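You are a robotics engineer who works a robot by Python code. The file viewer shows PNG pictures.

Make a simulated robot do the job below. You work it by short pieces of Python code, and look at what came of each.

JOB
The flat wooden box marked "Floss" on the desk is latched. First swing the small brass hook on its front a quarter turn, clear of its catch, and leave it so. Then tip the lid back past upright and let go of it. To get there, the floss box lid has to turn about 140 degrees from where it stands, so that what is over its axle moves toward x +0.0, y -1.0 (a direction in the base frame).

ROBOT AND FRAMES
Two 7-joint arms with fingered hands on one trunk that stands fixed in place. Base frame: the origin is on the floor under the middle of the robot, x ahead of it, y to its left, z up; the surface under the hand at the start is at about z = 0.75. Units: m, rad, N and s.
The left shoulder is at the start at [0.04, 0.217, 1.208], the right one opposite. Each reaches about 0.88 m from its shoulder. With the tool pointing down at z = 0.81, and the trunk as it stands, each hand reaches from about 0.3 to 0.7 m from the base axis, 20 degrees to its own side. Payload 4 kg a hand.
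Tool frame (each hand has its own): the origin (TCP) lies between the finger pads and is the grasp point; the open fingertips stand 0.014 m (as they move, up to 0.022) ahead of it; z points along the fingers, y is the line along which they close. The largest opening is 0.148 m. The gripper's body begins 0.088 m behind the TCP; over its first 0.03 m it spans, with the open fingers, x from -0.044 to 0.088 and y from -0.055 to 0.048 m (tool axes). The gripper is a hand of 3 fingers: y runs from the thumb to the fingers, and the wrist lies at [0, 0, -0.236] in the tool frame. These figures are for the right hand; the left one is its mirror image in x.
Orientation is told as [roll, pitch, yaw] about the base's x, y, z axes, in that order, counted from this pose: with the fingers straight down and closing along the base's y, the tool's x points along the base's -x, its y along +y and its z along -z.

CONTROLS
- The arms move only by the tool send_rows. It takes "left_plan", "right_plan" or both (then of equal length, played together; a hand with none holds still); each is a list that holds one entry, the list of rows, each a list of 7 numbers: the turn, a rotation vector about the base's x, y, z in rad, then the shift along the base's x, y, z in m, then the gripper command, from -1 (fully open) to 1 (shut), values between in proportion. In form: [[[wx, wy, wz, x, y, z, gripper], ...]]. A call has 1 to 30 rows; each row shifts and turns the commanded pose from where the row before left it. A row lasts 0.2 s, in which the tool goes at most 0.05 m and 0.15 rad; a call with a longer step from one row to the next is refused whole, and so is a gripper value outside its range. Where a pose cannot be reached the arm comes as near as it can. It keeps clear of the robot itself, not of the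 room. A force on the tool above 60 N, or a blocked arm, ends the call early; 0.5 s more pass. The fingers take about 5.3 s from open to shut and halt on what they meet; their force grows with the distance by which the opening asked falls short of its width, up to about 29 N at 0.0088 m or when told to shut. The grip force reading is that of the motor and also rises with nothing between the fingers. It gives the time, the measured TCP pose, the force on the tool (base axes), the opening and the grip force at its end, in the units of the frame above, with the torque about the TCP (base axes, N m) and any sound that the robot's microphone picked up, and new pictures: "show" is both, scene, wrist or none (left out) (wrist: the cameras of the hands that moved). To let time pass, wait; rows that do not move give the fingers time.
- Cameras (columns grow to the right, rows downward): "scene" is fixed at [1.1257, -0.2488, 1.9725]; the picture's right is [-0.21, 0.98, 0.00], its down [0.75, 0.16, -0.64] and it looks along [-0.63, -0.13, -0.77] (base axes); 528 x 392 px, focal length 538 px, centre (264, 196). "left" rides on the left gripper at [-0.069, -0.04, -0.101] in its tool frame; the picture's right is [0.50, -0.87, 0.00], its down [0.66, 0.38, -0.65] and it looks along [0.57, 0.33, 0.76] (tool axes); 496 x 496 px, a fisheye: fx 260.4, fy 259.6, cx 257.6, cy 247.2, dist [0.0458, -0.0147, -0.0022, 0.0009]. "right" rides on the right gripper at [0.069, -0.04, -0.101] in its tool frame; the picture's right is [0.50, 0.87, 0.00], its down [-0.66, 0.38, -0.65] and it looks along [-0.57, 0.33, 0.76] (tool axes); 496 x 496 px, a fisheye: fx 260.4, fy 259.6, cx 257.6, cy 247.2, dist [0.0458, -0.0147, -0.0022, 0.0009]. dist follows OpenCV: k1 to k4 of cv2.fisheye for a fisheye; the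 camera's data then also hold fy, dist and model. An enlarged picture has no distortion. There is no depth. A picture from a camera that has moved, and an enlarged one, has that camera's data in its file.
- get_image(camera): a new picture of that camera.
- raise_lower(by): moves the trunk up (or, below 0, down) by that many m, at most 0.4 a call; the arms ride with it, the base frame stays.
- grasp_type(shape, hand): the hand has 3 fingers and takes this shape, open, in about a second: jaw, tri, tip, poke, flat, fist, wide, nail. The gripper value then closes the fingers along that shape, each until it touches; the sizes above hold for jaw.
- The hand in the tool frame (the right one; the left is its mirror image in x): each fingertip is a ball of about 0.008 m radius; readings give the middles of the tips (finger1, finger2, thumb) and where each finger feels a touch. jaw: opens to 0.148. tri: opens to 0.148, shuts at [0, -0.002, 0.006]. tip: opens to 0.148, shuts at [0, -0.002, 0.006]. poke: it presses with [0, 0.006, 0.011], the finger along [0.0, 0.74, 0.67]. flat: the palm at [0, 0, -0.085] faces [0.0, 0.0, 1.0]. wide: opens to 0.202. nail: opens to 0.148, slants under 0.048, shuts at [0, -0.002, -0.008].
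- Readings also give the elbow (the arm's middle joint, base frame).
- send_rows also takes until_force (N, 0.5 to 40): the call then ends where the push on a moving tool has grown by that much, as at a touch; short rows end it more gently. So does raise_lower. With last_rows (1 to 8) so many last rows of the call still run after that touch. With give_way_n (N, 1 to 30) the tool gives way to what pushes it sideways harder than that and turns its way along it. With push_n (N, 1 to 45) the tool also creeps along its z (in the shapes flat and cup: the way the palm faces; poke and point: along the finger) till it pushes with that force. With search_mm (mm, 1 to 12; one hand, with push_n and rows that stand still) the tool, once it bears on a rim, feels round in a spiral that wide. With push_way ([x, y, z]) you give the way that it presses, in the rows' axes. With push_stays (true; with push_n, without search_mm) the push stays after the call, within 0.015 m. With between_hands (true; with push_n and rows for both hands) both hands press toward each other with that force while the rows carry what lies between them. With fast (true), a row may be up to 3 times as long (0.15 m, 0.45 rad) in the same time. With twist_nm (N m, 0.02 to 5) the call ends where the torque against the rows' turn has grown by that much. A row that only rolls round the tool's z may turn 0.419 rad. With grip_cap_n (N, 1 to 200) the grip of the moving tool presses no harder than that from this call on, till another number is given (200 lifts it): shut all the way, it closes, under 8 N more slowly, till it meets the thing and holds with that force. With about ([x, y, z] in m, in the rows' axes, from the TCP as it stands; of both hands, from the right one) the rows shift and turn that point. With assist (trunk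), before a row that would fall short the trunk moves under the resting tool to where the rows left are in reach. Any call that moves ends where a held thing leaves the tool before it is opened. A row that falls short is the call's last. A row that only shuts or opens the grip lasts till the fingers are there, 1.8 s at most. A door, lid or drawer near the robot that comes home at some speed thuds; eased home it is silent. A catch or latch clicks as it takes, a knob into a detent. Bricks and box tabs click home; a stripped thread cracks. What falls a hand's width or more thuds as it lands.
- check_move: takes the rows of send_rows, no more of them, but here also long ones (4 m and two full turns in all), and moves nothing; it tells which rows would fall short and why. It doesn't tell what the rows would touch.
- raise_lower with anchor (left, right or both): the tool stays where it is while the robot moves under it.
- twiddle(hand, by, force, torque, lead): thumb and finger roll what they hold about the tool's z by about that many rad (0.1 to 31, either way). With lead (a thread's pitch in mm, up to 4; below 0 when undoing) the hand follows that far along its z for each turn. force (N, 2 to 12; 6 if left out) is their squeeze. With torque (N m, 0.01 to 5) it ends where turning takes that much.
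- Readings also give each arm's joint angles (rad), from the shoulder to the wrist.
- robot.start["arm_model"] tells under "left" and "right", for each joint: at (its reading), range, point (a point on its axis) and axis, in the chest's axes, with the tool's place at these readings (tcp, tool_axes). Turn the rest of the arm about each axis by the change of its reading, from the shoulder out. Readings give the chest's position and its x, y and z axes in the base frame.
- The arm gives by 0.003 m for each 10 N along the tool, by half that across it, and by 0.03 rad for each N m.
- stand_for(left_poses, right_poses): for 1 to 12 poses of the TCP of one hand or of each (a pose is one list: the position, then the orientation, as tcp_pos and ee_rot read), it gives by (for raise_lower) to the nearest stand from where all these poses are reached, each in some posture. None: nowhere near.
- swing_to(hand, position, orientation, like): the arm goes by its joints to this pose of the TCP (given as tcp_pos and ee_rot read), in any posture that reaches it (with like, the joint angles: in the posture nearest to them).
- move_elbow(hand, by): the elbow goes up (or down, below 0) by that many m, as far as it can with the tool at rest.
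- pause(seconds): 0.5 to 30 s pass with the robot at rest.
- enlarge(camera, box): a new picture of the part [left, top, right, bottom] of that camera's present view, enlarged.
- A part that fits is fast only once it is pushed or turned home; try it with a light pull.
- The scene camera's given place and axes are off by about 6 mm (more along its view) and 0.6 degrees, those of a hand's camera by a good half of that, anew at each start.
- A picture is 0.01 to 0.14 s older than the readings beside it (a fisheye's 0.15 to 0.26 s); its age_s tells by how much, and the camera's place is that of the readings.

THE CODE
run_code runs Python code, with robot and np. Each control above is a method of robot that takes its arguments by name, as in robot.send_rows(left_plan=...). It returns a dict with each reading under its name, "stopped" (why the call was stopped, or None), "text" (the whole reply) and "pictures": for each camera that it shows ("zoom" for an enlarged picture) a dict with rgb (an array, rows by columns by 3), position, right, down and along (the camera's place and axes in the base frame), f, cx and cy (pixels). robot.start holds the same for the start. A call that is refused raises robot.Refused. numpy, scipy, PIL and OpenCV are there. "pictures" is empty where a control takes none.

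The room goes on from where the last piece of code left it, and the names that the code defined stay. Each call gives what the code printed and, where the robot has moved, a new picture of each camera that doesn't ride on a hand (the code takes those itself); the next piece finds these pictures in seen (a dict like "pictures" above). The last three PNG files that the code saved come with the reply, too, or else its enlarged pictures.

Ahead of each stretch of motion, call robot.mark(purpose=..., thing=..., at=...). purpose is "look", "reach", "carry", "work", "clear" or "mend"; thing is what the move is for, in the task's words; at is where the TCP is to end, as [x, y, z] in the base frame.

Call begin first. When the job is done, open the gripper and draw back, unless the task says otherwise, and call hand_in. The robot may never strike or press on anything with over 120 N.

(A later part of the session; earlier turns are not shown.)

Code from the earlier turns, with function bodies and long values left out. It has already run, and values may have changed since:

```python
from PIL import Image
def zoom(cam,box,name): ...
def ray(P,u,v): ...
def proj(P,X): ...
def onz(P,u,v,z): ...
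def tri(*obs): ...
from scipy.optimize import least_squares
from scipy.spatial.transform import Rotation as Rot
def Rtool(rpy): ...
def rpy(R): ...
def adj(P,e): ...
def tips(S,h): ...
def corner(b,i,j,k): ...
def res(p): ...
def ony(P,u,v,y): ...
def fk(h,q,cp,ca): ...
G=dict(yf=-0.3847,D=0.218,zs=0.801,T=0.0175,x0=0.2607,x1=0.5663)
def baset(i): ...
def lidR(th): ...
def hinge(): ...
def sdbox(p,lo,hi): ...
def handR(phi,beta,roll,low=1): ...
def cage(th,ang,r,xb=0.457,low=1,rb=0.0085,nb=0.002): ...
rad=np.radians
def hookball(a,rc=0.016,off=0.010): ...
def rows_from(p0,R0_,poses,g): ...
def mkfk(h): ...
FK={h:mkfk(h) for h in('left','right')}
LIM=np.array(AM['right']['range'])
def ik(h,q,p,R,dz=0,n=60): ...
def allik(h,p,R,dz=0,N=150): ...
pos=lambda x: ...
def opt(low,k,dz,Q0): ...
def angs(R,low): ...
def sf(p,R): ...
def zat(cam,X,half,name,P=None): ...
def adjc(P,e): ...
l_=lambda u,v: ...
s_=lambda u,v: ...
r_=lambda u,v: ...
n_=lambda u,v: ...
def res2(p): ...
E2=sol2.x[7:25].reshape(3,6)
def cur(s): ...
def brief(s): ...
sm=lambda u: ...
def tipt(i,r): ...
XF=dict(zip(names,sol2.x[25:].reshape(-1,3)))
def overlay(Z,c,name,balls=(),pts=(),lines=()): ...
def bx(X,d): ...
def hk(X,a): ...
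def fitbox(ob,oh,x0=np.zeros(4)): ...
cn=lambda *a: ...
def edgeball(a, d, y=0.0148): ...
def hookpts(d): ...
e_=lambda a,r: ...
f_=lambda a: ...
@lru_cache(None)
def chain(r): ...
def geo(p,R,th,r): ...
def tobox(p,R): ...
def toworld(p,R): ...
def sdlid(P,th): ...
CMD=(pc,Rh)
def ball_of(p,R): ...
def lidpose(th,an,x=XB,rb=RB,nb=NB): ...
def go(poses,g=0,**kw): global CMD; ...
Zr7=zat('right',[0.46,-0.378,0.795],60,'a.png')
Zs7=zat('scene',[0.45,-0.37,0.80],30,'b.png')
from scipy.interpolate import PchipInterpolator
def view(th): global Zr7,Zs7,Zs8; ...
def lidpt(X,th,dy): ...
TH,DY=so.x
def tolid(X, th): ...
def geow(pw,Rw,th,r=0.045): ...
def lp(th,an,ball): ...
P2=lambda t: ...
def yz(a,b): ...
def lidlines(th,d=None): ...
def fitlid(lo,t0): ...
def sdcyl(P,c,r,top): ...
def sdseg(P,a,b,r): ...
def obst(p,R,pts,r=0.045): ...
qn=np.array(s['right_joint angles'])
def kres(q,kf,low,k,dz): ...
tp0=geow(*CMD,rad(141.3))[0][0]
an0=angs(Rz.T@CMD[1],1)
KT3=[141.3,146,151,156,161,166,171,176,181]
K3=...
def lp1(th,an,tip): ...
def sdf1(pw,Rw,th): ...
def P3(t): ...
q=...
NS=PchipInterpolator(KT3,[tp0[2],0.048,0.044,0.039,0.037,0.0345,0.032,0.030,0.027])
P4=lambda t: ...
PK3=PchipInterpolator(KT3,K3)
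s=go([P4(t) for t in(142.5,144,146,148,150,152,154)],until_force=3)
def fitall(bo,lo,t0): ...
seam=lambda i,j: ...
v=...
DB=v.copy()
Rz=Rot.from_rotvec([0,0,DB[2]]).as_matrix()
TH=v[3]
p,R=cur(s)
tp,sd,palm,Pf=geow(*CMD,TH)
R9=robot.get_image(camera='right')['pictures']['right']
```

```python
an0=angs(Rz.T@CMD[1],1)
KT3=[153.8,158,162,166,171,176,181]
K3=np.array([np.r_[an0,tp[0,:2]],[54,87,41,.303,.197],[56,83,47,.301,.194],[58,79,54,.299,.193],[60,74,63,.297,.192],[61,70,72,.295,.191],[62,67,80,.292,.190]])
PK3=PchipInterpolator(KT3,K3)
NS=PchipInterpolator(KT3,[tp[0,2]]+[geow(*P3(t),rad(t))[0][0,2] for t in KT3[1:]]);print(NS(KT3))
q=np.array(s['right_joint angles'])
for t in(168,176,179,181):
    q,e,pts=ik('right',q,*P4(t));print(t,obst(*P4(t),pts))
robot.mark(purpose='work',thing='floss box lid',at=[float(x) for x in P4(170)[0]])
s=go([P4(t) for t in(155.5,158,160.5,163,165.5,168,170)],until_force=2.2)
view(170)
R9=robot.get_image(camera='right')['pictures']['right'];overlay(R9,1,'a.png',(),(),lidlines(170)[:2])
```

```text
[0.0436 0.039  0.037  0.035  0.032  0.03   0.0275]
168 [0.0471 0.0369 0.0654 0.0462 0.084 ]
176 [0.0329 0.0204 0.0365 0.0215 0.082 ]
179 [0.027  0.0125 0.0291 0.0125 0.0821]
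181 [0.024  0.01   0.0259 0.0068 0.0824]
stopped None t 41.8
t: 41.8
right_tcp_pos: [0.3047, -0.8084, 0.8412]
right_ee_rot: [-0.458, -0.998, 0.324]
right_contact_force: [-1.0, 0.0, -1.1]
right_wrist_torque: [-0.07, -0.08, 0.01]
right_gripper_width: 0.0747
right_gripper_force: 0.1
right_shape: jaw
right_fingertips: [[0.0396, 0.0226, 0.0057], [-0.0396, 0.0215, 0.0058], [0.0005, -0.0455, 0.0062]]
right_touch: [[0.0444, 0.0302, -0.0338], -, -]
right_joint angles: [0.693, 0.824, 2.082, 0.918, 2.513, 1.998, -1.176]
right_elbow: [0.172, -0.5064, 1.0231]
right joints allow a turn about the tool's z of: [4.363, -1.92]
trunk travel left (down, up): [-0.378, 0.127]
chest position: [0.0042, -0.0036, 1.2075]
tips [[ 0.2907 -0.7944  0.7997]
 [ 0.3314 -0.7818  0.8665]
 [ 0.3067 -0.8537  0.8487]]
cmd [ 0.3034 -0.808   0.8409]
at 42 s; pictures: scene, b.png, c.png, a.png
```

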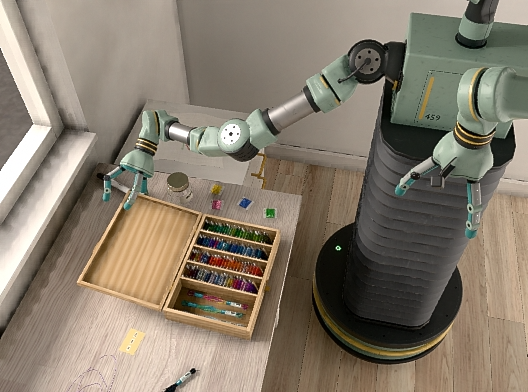

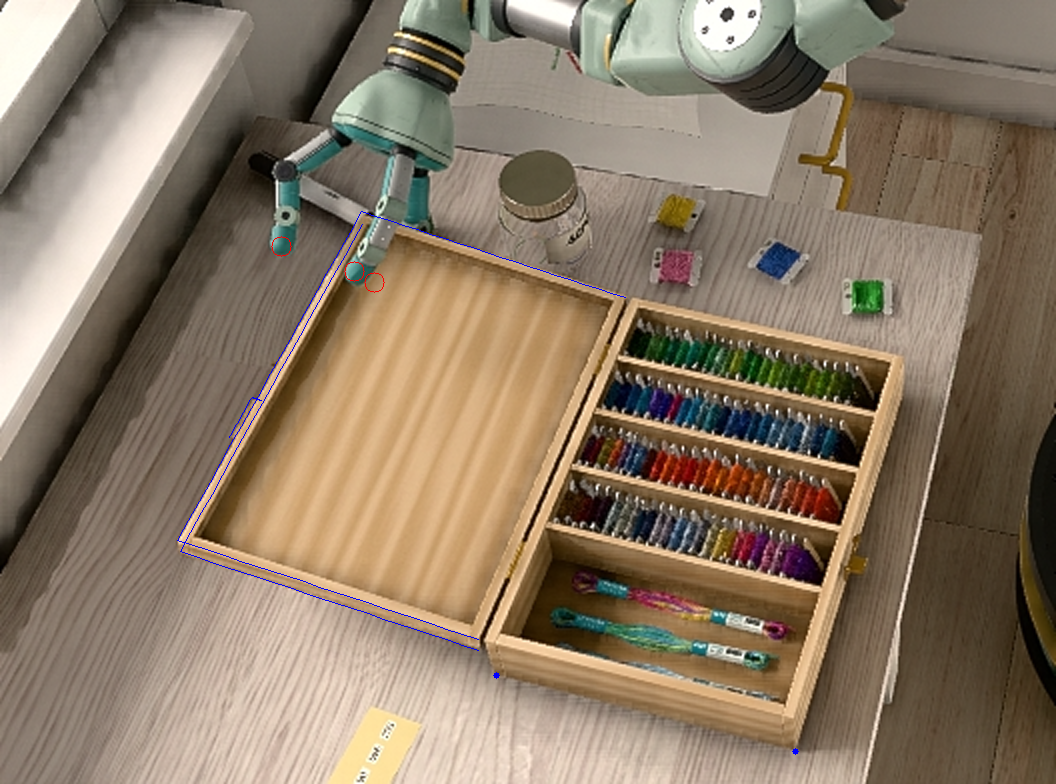

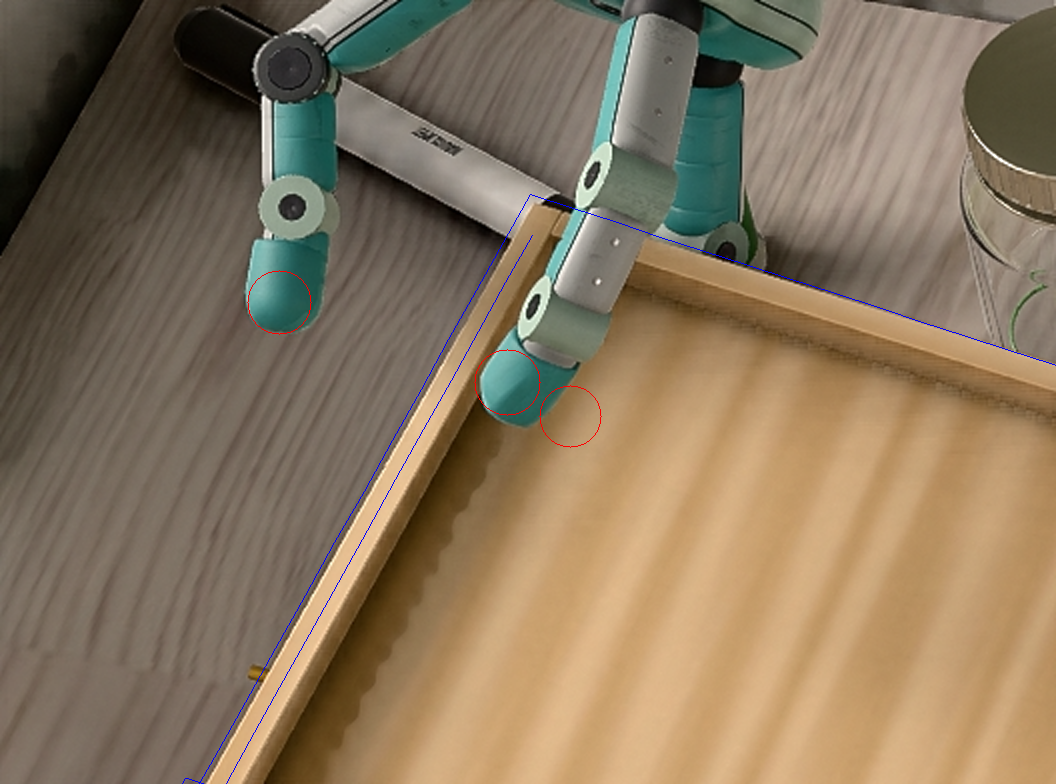

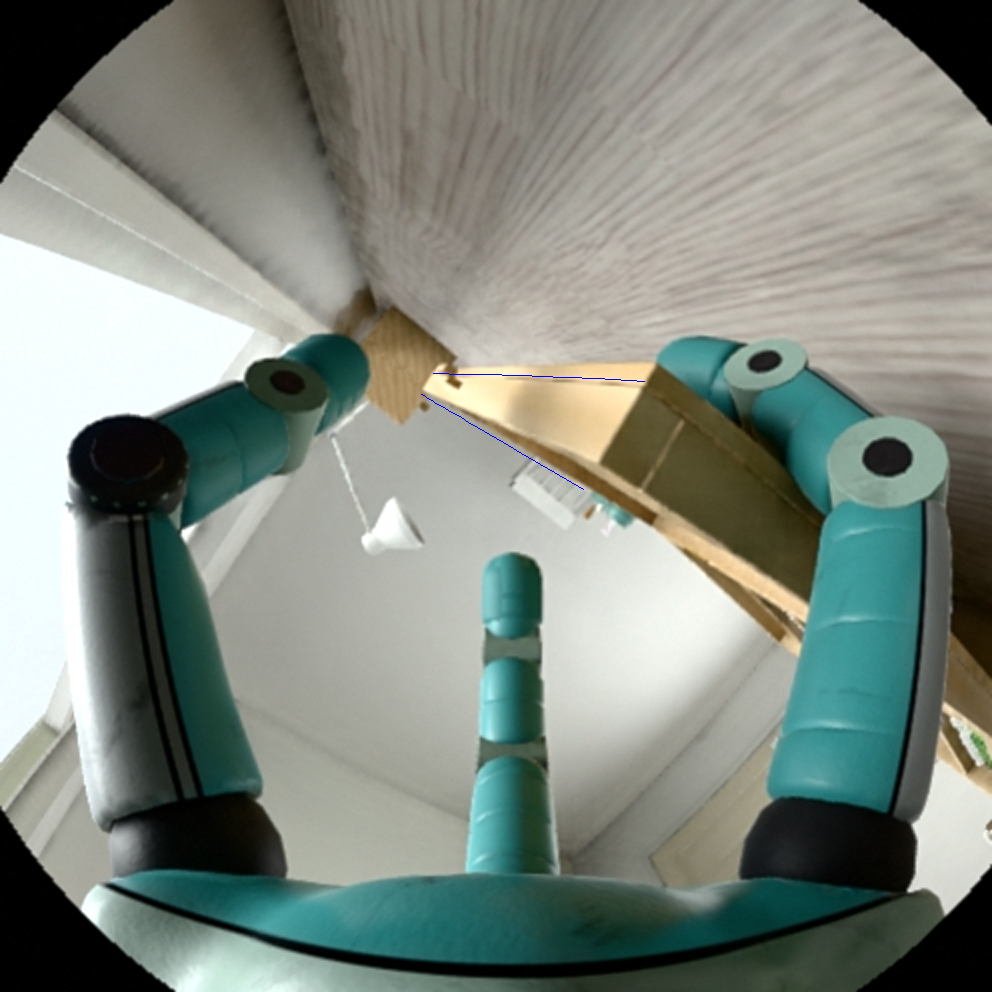

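```python
S7=s
v=fitall([(0,Zs7,seam(-1,0),904,357,1),(0,Zs7,seam(-1,1),630,298,1),(0,Zs7,seam(1,1),485,641,1)],
 [(1,R9,cn(-1,0,1),657,362,1),(1,R9,seam(-1,0),601,461,1),(0,Zs8,XF['pin end'],249,671,1.5),(0,Zs7,seam(1,0),178,543,1)],170)
DB=v.copy();Rz=Rot.from_rotvec([0,0,DB[2]]).as_matrix();TH=v[3]
p,R=cur(s);print('touch',tolid(p+R@np.array([0.0444,0.0302,-0.0338]),TH))
tp,sd,palm,Pf=geow(*CMD,TH);print(tp,sd.min(1),angs(Rz.T@CMD[1],1),sdf1(*CMD,TH))
qs,e,_=ik('right',s['right_joint angles'],*CMD)
def kres(q,kf,low,k,dz):
    ty,t=kf[:2];pw,Rw,pts,J=FK['right'](q,dz);o=[]
    if ty=='0':return 30*(q-qs),pw,Rw
    o+=list(3*pos(LIM[:,0]+0.3-q))+list(3*pos(q-LIM[:,1]+0.3))+[3*pos(abs(q[5])-2.3),6*pos(0.75-q[3])]
    tp,sd,palm,Pf=geow(pw,Rw,rad(t))
    o+=[1000*(sd[k].min()),500*pos(tp[k,1]-0.205),3000*pos(0.019-tp[k,2]),500*(tp[k,0]-kf[2]),500*pos(0.010-palm),500*pos(0.006-sd[low].min()),500*pos(0.008-sd[2].min())]
    o+=list(500*pos(np.array([0.03,0.018,0.02,0.002,0.04])-obst(pw,Rw,pts)))
    return np.array(o),pw,Rw
KF=[('0',np.degrees(TH),0)]+[('s',t,x) for t,x in((174,.293),(178,.285),(181.5,.276),(183,.262),(184.5,.2535))]
q=qs;Q0=[qs]
for kf,ph in zip(KF[1:],(56,52,48,42,38)):
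    q,e,_=ik('right',q,*lp1(kf[1],[ph,70,65],[kf[2],0.195,0.027]));Q0.append(q)
c,Q=opt(1,0,0,Q0);print(c);KEY=[]
for q,kf in zip(Q,KF):
    pw,Rw,pts,_=FK['right'](q)
    if kf[0]=='0':pw,Rw=CMD
    tp,sd,palm,Pf=geow(pw,Rw,rad(kf[1]));an=angs(Rz.T@Rw,1);KEY.append(np.r_[an,tp[0]])
    print(round(kf[1],1),q.round(2),an.round(),round(np.linalg.norm(pts[5]-pts[1]),3),tp[0].round(3),(pw+Rw@tipt(0,.045)).round(4),sd.min(1).round(3),(Pf[0,sd[0].argmin()]-hinge()).round(3),obst(pw,Rw,pts).round(3))
print(robot.check_move(right_plan=[rows_from(*CMD,[FK['right'](q)[:2] for q in Q[1:]],0)])['text'])
```

```text
[0.0146 0.0036] [ -3.0542 170.9985] [ 1.5 -2.1 -1.6  2.1 -0.6  1.4 -0.  -0.4 -0.1  0.5  1.3  0.5  0.7  0.2]
touch [0.2619 0.1835 0.0143]
[[ 0.2975  0.1928  0.0291]
 [ 0.3368  0.1873 -0.0379]
 [ 0.3165  0.2573 -0.0103]] [-0.0036  0.0294  0.0316] [59.6981 74.963  61.1563] (np.float64(-0.0033937139581045285), array([0.2583, 0.1842, 0.0222]))
0.06794347713313205
171.0 [ 0.69  0.83  2.09  0.89  2.52  1.97 -1.17] [60. 75. 61.] 0.607 [0.298 0.193 0.029] [ 0.2899 -0.7942  0.7999] [-0.004  0.029  0.032] [0.26  0.184 0.023] [0.042 0.033 0.057 0.04  0.083]
174 [ 0.71  0.81  2.06  0.91  2.47  1.93 -1.13] [55. 77. 60.] 0.605 [0.293 0.187 0.034] [ 0.2857 -0.7881  0.7839] [-0.     0.021  0.023] [0.256 0.178 0.025] [0.035 0.028 0.051 0.025 0.088]
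178 [ 0.71  0.79  2.03  0.93  2.43  1.9  -1.09] [50. 79. 59.] 0.603 [0.285 0.185 0.032] [ 0.2779 -0.7847  0.7722] [-0.     0.018  0.02 ] [0.257 0.177 0.026] [0.031 0.023 0.05  0.014 0.09 ]
181.5 [ 0.72  0.79  1.99  0.92  2.37  1.87 -1.04] [45. 81. 58.] 0.604 [0.276 0.184 0.029] [ 0.269  -0.7817  0.7636] [-0.     0.016  0.019] [0.257 0.178 0.026] [0.03  0.02  0.051 0.005 0.092]
183 [ 0.71  0.8   1.97  0.91  2.3   1.88 -0.98] [41. 83. 58.] 0.605 [0.262 0.182 0.027] [ 0.2552 -0.7775  0.7613] [-0.     0.015  0.018] [0.257 0.18  0.026] [0.03  0.018 0.057 0.003 0.092]
184.5 [ 0.71  0.81  1.96  0.92  2.27  1.9  -0.95] [40. 84. 60.] 0.604 [0.253 0.181 0.022] [ 0.2468 -0.7755  0.7618] [-0.     0.018  0.02 ] [0.253 0.181 0.022] [0.03  0.018 0.056 0.003 0.092]
every row is in reach
right fingertips at the last pose, as now bent (base frame): [[0.247, -0.775, 0.761], [0.308, -0.773, 0.811], [0.274, -0.841, 0.794]]
at 42 s; pictures: scene
```

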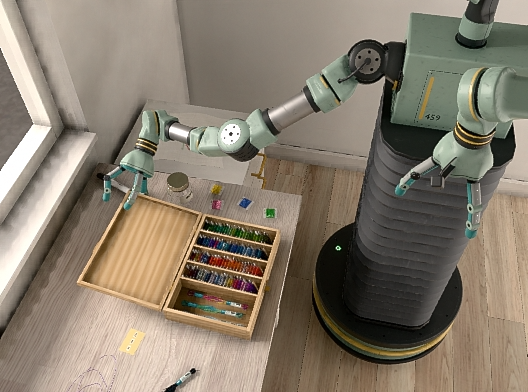

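```python
PK5=PchipInterpolator([k[1] for k in KF],np.array(KEY));P5=lambda t:lp1(t,PK5(t)[:3],PK5(t)[3:])
robot.mark(purpose='work',thing='floss box lid',at=[float(x) for x in P5(181.5)[0]])
s=go([P5(t) for t in(172,174,176,178,180,181.2)],until_force=2.5)
view(180)
R9=robot.get_image(camera='right')['pictures']['right'];overlay(R9,1,'a.png',(),(),lidlines(180)[:2])
```

```text
stopped None t 44.2
t: 44.2
right_tcp_pos: [0.2921, -0.7984, 0.8]
right_ee_rot: [-0.279, -0.774, 0.175]
right_contact_force: [0.2, -0.3, -1.7]
right_wrist_torque: [-0.03, -0.07, 0.04]
right_gripper_width: 0.0746
right_gripper_force: 0.1
right_shape: jaw
right_fingertips: [[0.0387, 0.0221, 0.0059], [-0.0396, 0.0215, 0.0058], [0.0005, -0.0455, 0.0062]]
right_touch: [[0.0432, 0.0264, -0.0122], -, -]
right_joint angles: [0.71, 0.778, 1.984, 0.958, 2.381, 1.908, -1.065]
right_elbow: [0.1877, -0.4946, 1.0167]
right joints allow a turn about the tool's z of: [4.189, -2.269]
trunk travel left (down, up): [-0.378, 0.127]
chest position: [0.0043, -0.0035, 1.2075]
tips [[ 0.2695 -0.7825  0.7645]
 [ 0.3246 -0.7733  0.8195]
 [ 0.2951 -0.844   0.8043]]
cmd [ 0.2928 -0.7984  0.8001]
at 44 s; pictures: scene, b.png, c.png, a.png
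```

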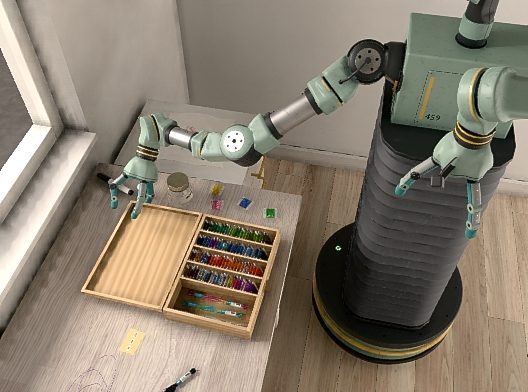

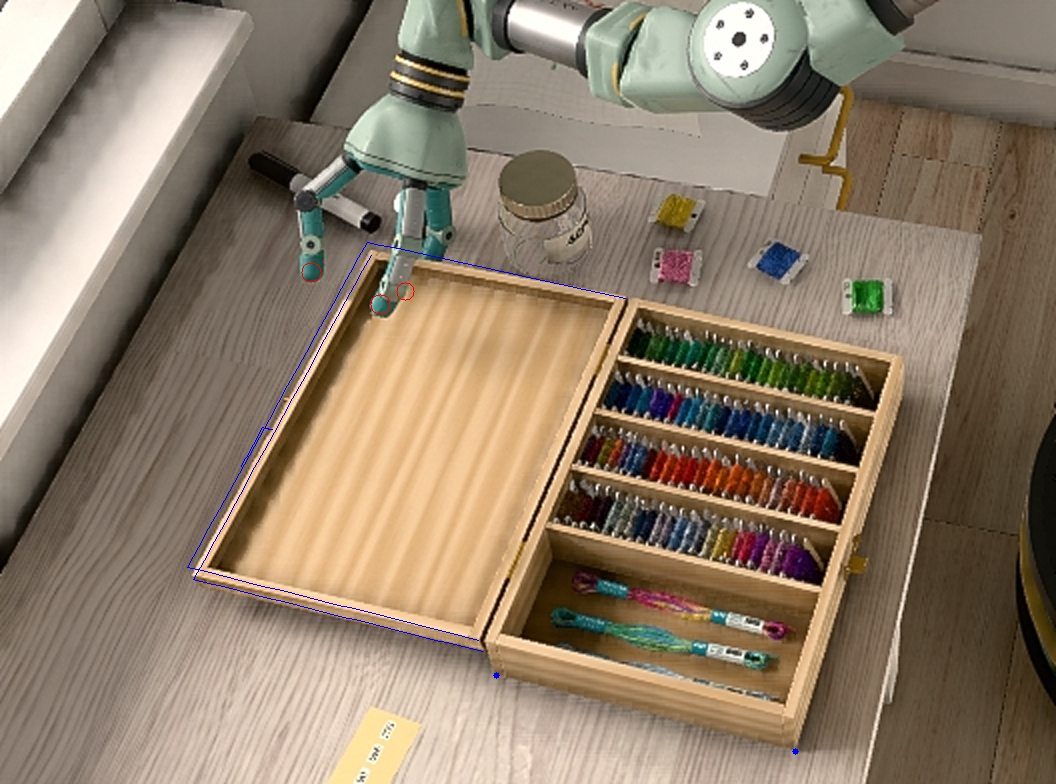

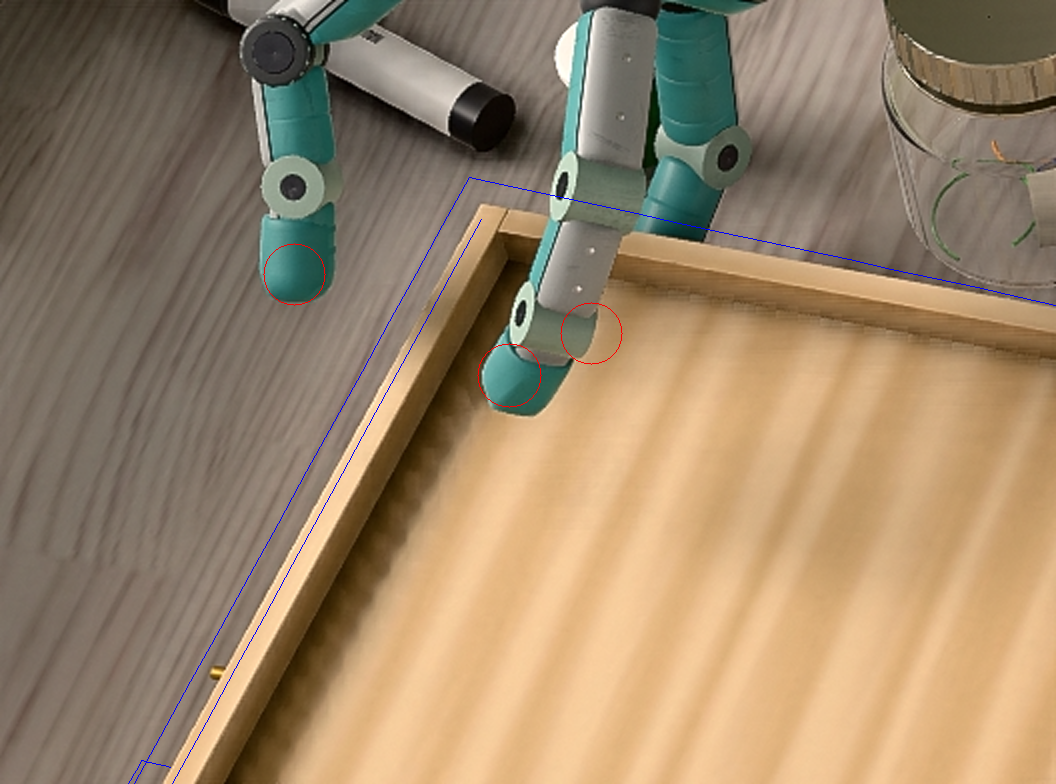

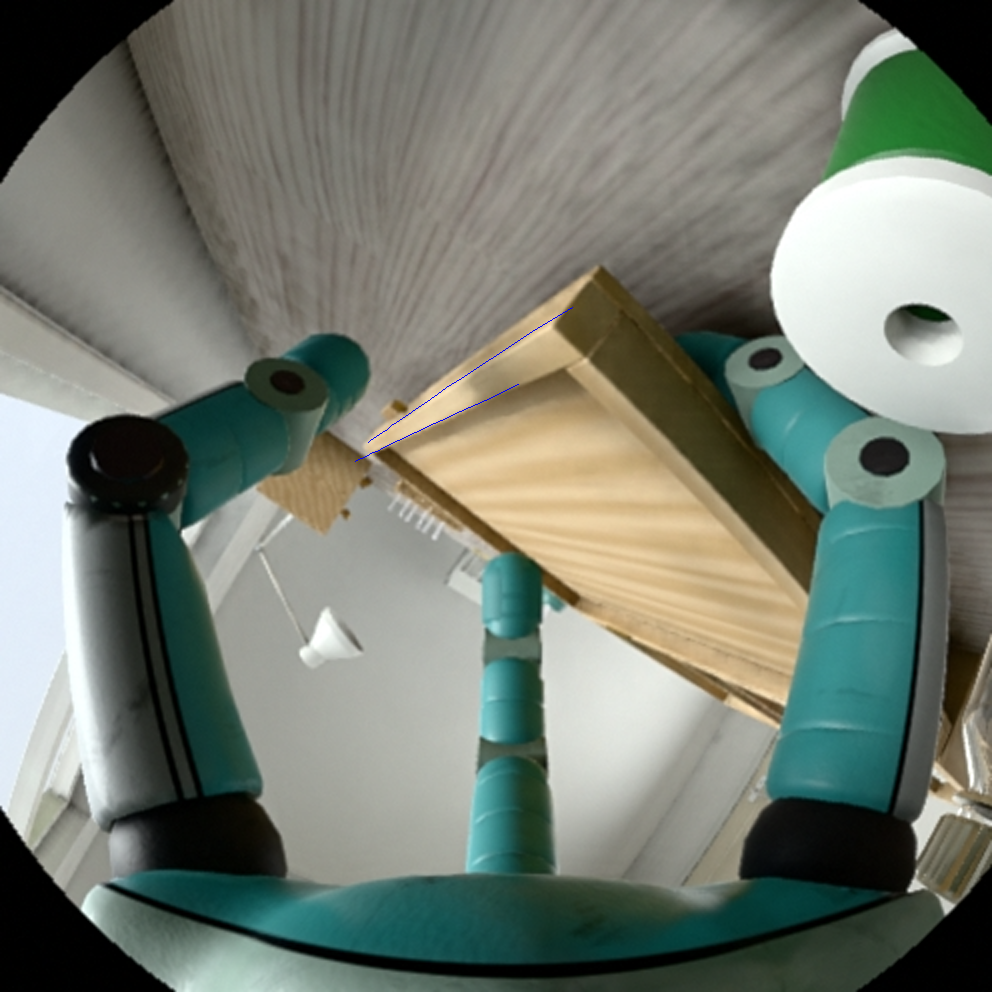

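```python
ps=[P5(t) for t in(181.7,182.2,182.6,183,183.5,184.5)]
pl,Rl=ps[-1];ps+=[(pl+[-0.003,0,-0.0005],Rl),(pl+[-0.006,0.0005,0.001],Rl)]
q=np.array(s['right_joint angles'])
for p_,R_ in ps:
    q,e,pts=ik('right',q,p_,R_);print((p_+R_@tipt(0,.045)),obst(p_,R_,pts))
robot.mark(purpose='clear',thing='floss box lid',at=[float(x) for x in ps[-1][0]])
s=go(ps,until_force=4)
view(188)
R9=robot.get_image(camera='right')['pictures']['right'];overlay(R9,1,'a.png',(),(),lidlines(188)[:2])
```

```text
[ 0.2679 -0.7813  0.7632] [0.03   0.0197 0.0518 0.0047 0.0918]
[ 0.2632 -0.7799  0.7623] [0.03   0.0188 0.054  0.0038 0.0918]
[ 0.2588 -0.7785  0.7617] [0.0301 0.0182 0.0561 0.0032 0.0918]
[ 0.2552 -0.7775  0.7613] [0.03   0.018  0.0572 0.0028 0.0919]
[ 0.2519 -0.7766  0.7611] [0.0298 0.0179 0.0568 0.0026 0.0921]
[ 0.2468 -0.7755  0.7618] [0.03   0.018  0.0563 0.0033 0.0919]
[ 0.2438 -0.7755  0.7613] [0.0303 0.0172 0.055  0.0028 0.0919]
[ 0.2408 -0.775   0.7628] [0.0304 0.0169 0.0544 0.0043 0.0924]
stopped None t 46.3
t: 46.3
right_tcp_pos: [0.2651, -0.7956, 0.7939]
right_ee_rot: [-0.143, -0.683, 0.035]
right_contact_force: [0.4, 0.7, 0.9]
right_wrist_torque: [0.02, 0.0, -0.01]
right_gripper_width: 0.0743
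right_gripper_force: 0.0
right_shape: jaw
right_fingertips: [[0.0385, 0.0219, 0.0049], [-0.0396, 0.0215, 0.0058], [0.0005, -0.0455, 0.0062]]
right_joint angles: [0.686, 0.794, 1.948, 0.96, 2.278, 1.955, -0.974]
right_elbow: [0.1808, -0.4974, 1.0179]
right joints allow a turn about the tool's z of: [4.189, -2.269]
trunk travel left (down, up): [-0.378, 0.127]
chest position: [0.0042, -0.0033, 1.2075]
tips [[ 0.2395 -0.7755  0.7634]
 [ 0.3006 -0.7739  0.8121]
 [ 0.2661 -0.8415  0.7939]]
cmd [ 0.2661 -0.7954  0.7945]
at 46 s; pictures: scene, b.png, c.png, a.png
```

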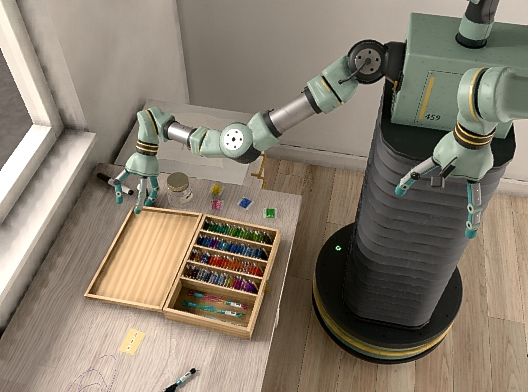

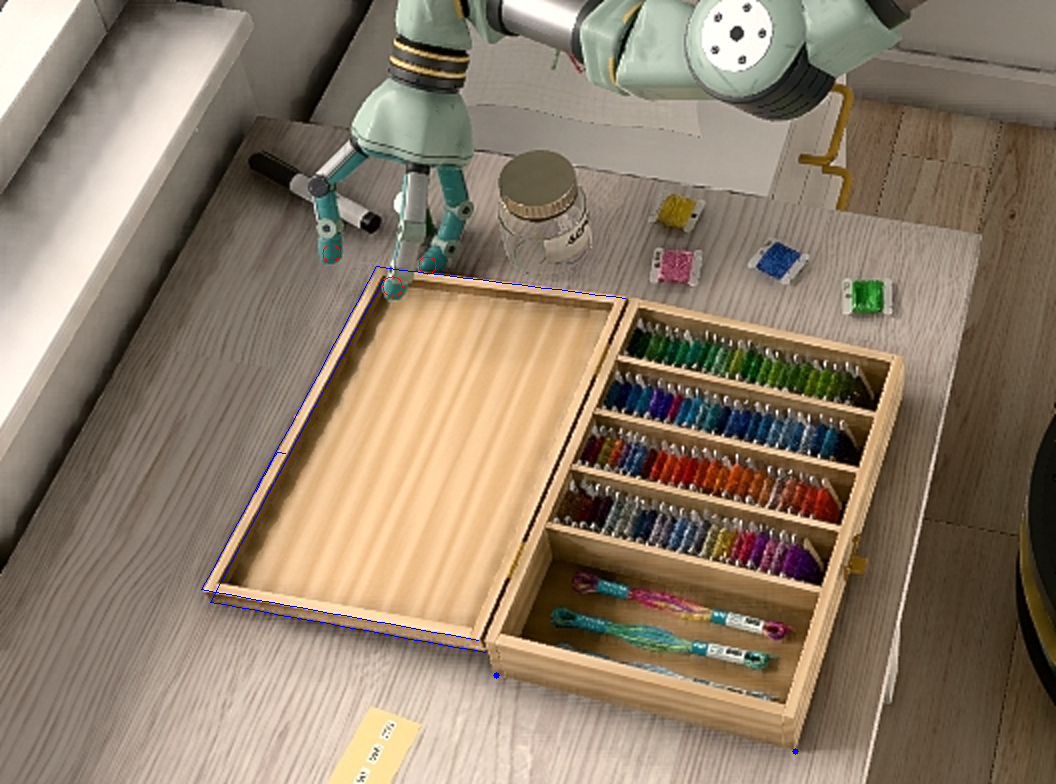

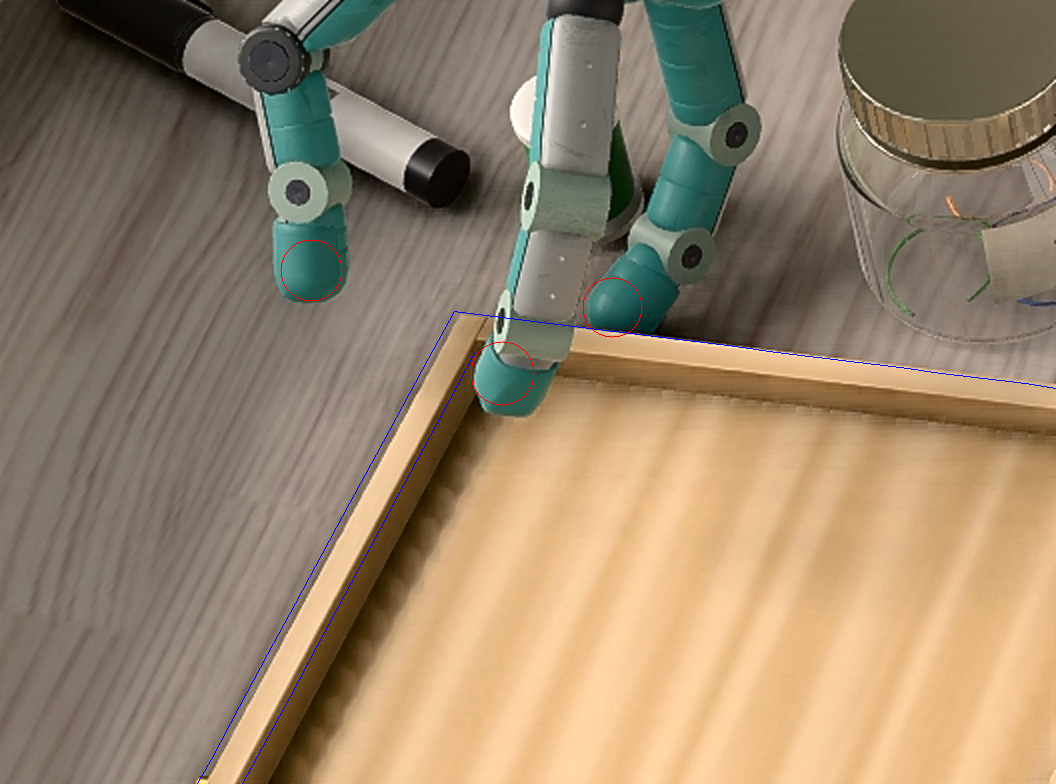

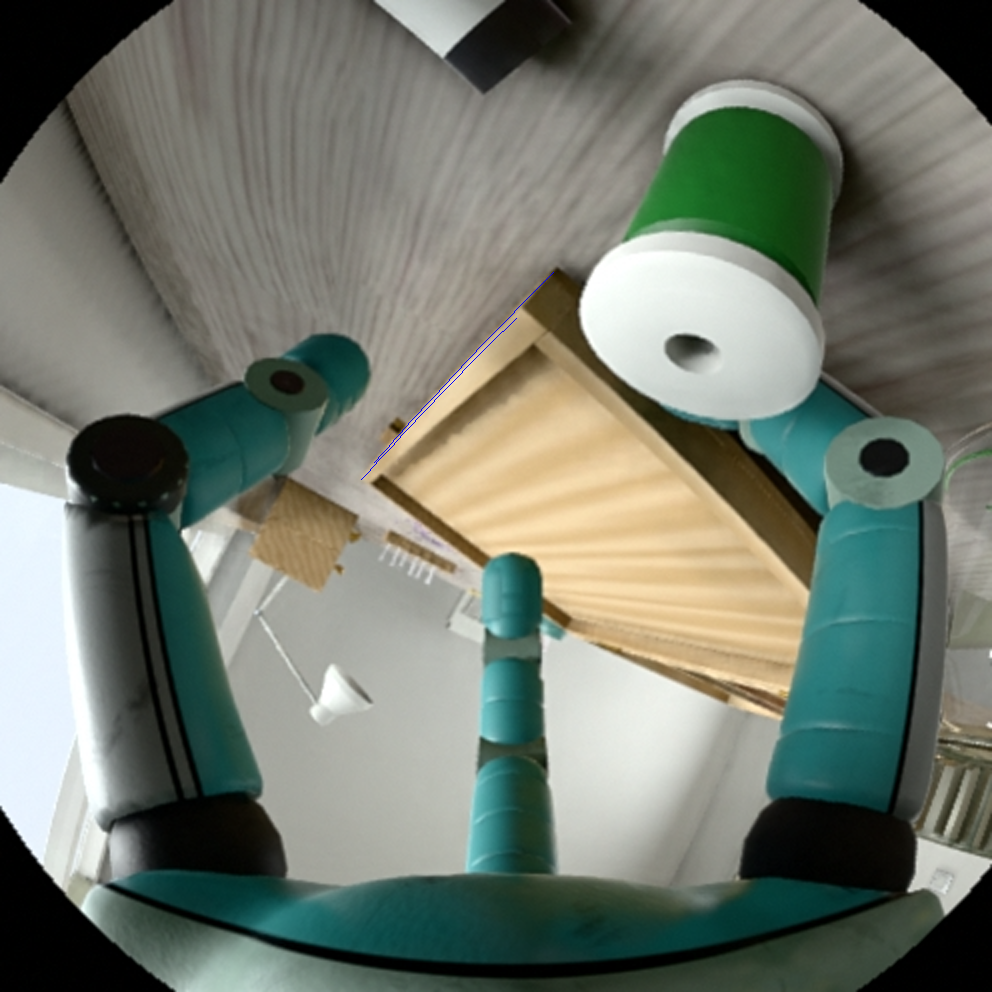

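```python
p0,Rl=CMD
W=PchipInterpolator([0,2,6,12,18],np.array([[0,0,0],[-0.002,0,0.018],[0.003,0.005,0.105],[0.03,0.09,0.2],[0.045,0.16,0.235]]))
ps=[(p0+W(i),Rl) for i in range(1,19)];gs=[-float(np.clip((i-5)/12,0,1)) for i in range(1,19)]
q=np.array(s['right_joint angles']);mn=[]
for (p_,R_),g in zip(ps,gs):
    q,e,pts=ik('right',q,p_,R_);mn.append(obst(p_,R_,pts,round(min(0.045-0.037*g,0.08),4)))
print(np.min(mn,0));ck=robot.check_move(right_plan=[rows_from(*CMD,ps,gs)])['text'];print(ck)
if 'every row' in ck and np.min(mn)>0.008:
    robot.mark(purpose='clear',thing='floss box lid',at=[float(x) for x in ps[-1][0]])
    s=go(ps,gs)
    Zl7=zat('left',[0.445,-0.375,0.78],16,'a.png');overlay(Zl7,2,'a.png',(),[bx(hk(X,rad(90)),DB) for n,X in XF.items() if n.startswith(('pad','plate','bar','piv'))])
    Zf=zoom('scene',[60,140,310,392],'b.png')
```

```text
[0.0296 0.0167 0.055  0.0115 0.0924]
every row is in reach
right fingertips at the last pose, as now bent (base frame): [[0.285, -0.615, 0.999], [0.347, -0.613, 1.047], [0.313, -0.681, 1.03]]
stopped None t 50.5
t: 50.5
right_tcp_pos: [0.312, -0.6362, 1.0303]
right_ee_rot: [-0.143, -0.683, 0.035]
right_contact_force: [0.3, -0.3, -0.1]
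right_wrist_torque: [-0.02, -0.01, 0.03]
right_gripper_width: 0.1481
right_gripper_force: 0.0
right_shape: jaw
right_fingertips: [[0.0712, 0.041, 0.0066], [-0.0707, 0.0399, 0.0063], [-0.0001, -0.0817, 0.0058]]
right_joint angles: [0.082, 0.789, 1.155, 1.993, 2.782, 2.882, -0.19]
right_elbow: [0.0719, -0.4963, 0.9703]
right joints allow a turn about the tool's z of: [3.142, -2.793]
trunk travel left (down, up): [-0.378, 0.127]
chest position: [0.0052, -0.0034, 1.2066]
tips [[ 0.2632 -0.5982  0.9758]
 [ 0.373  -0.5954  1.0657]
 [ 0.3112 -0.718   1.0349]]
cmd [ 0.3111 -0.6354  1.0295]
at 50 s; pictures: scene, a.png, b.png
```

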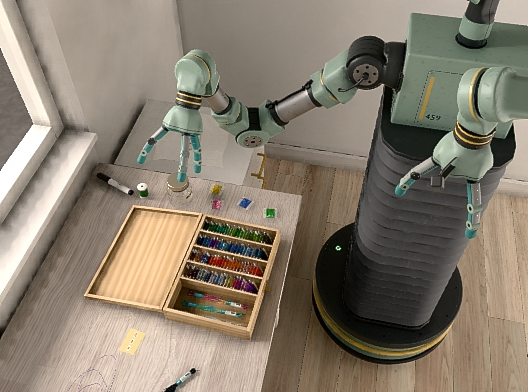

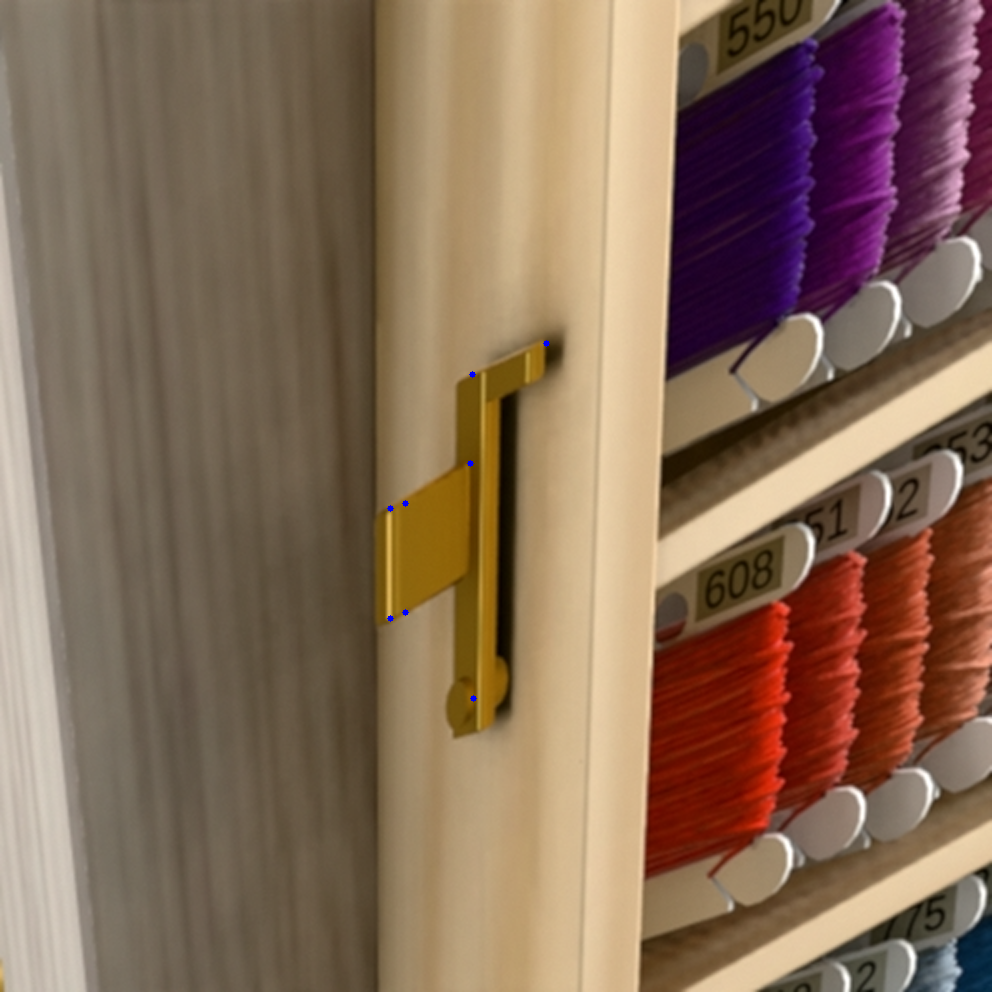

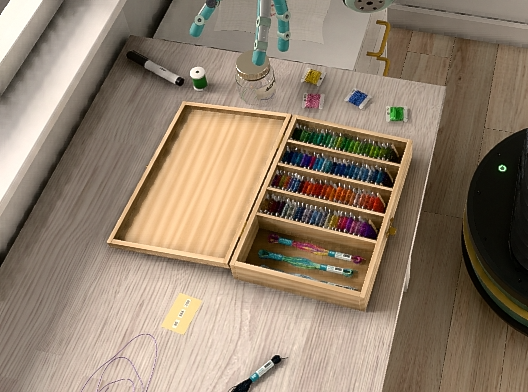

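Request:
hand_in()

```text
Handed in.
```

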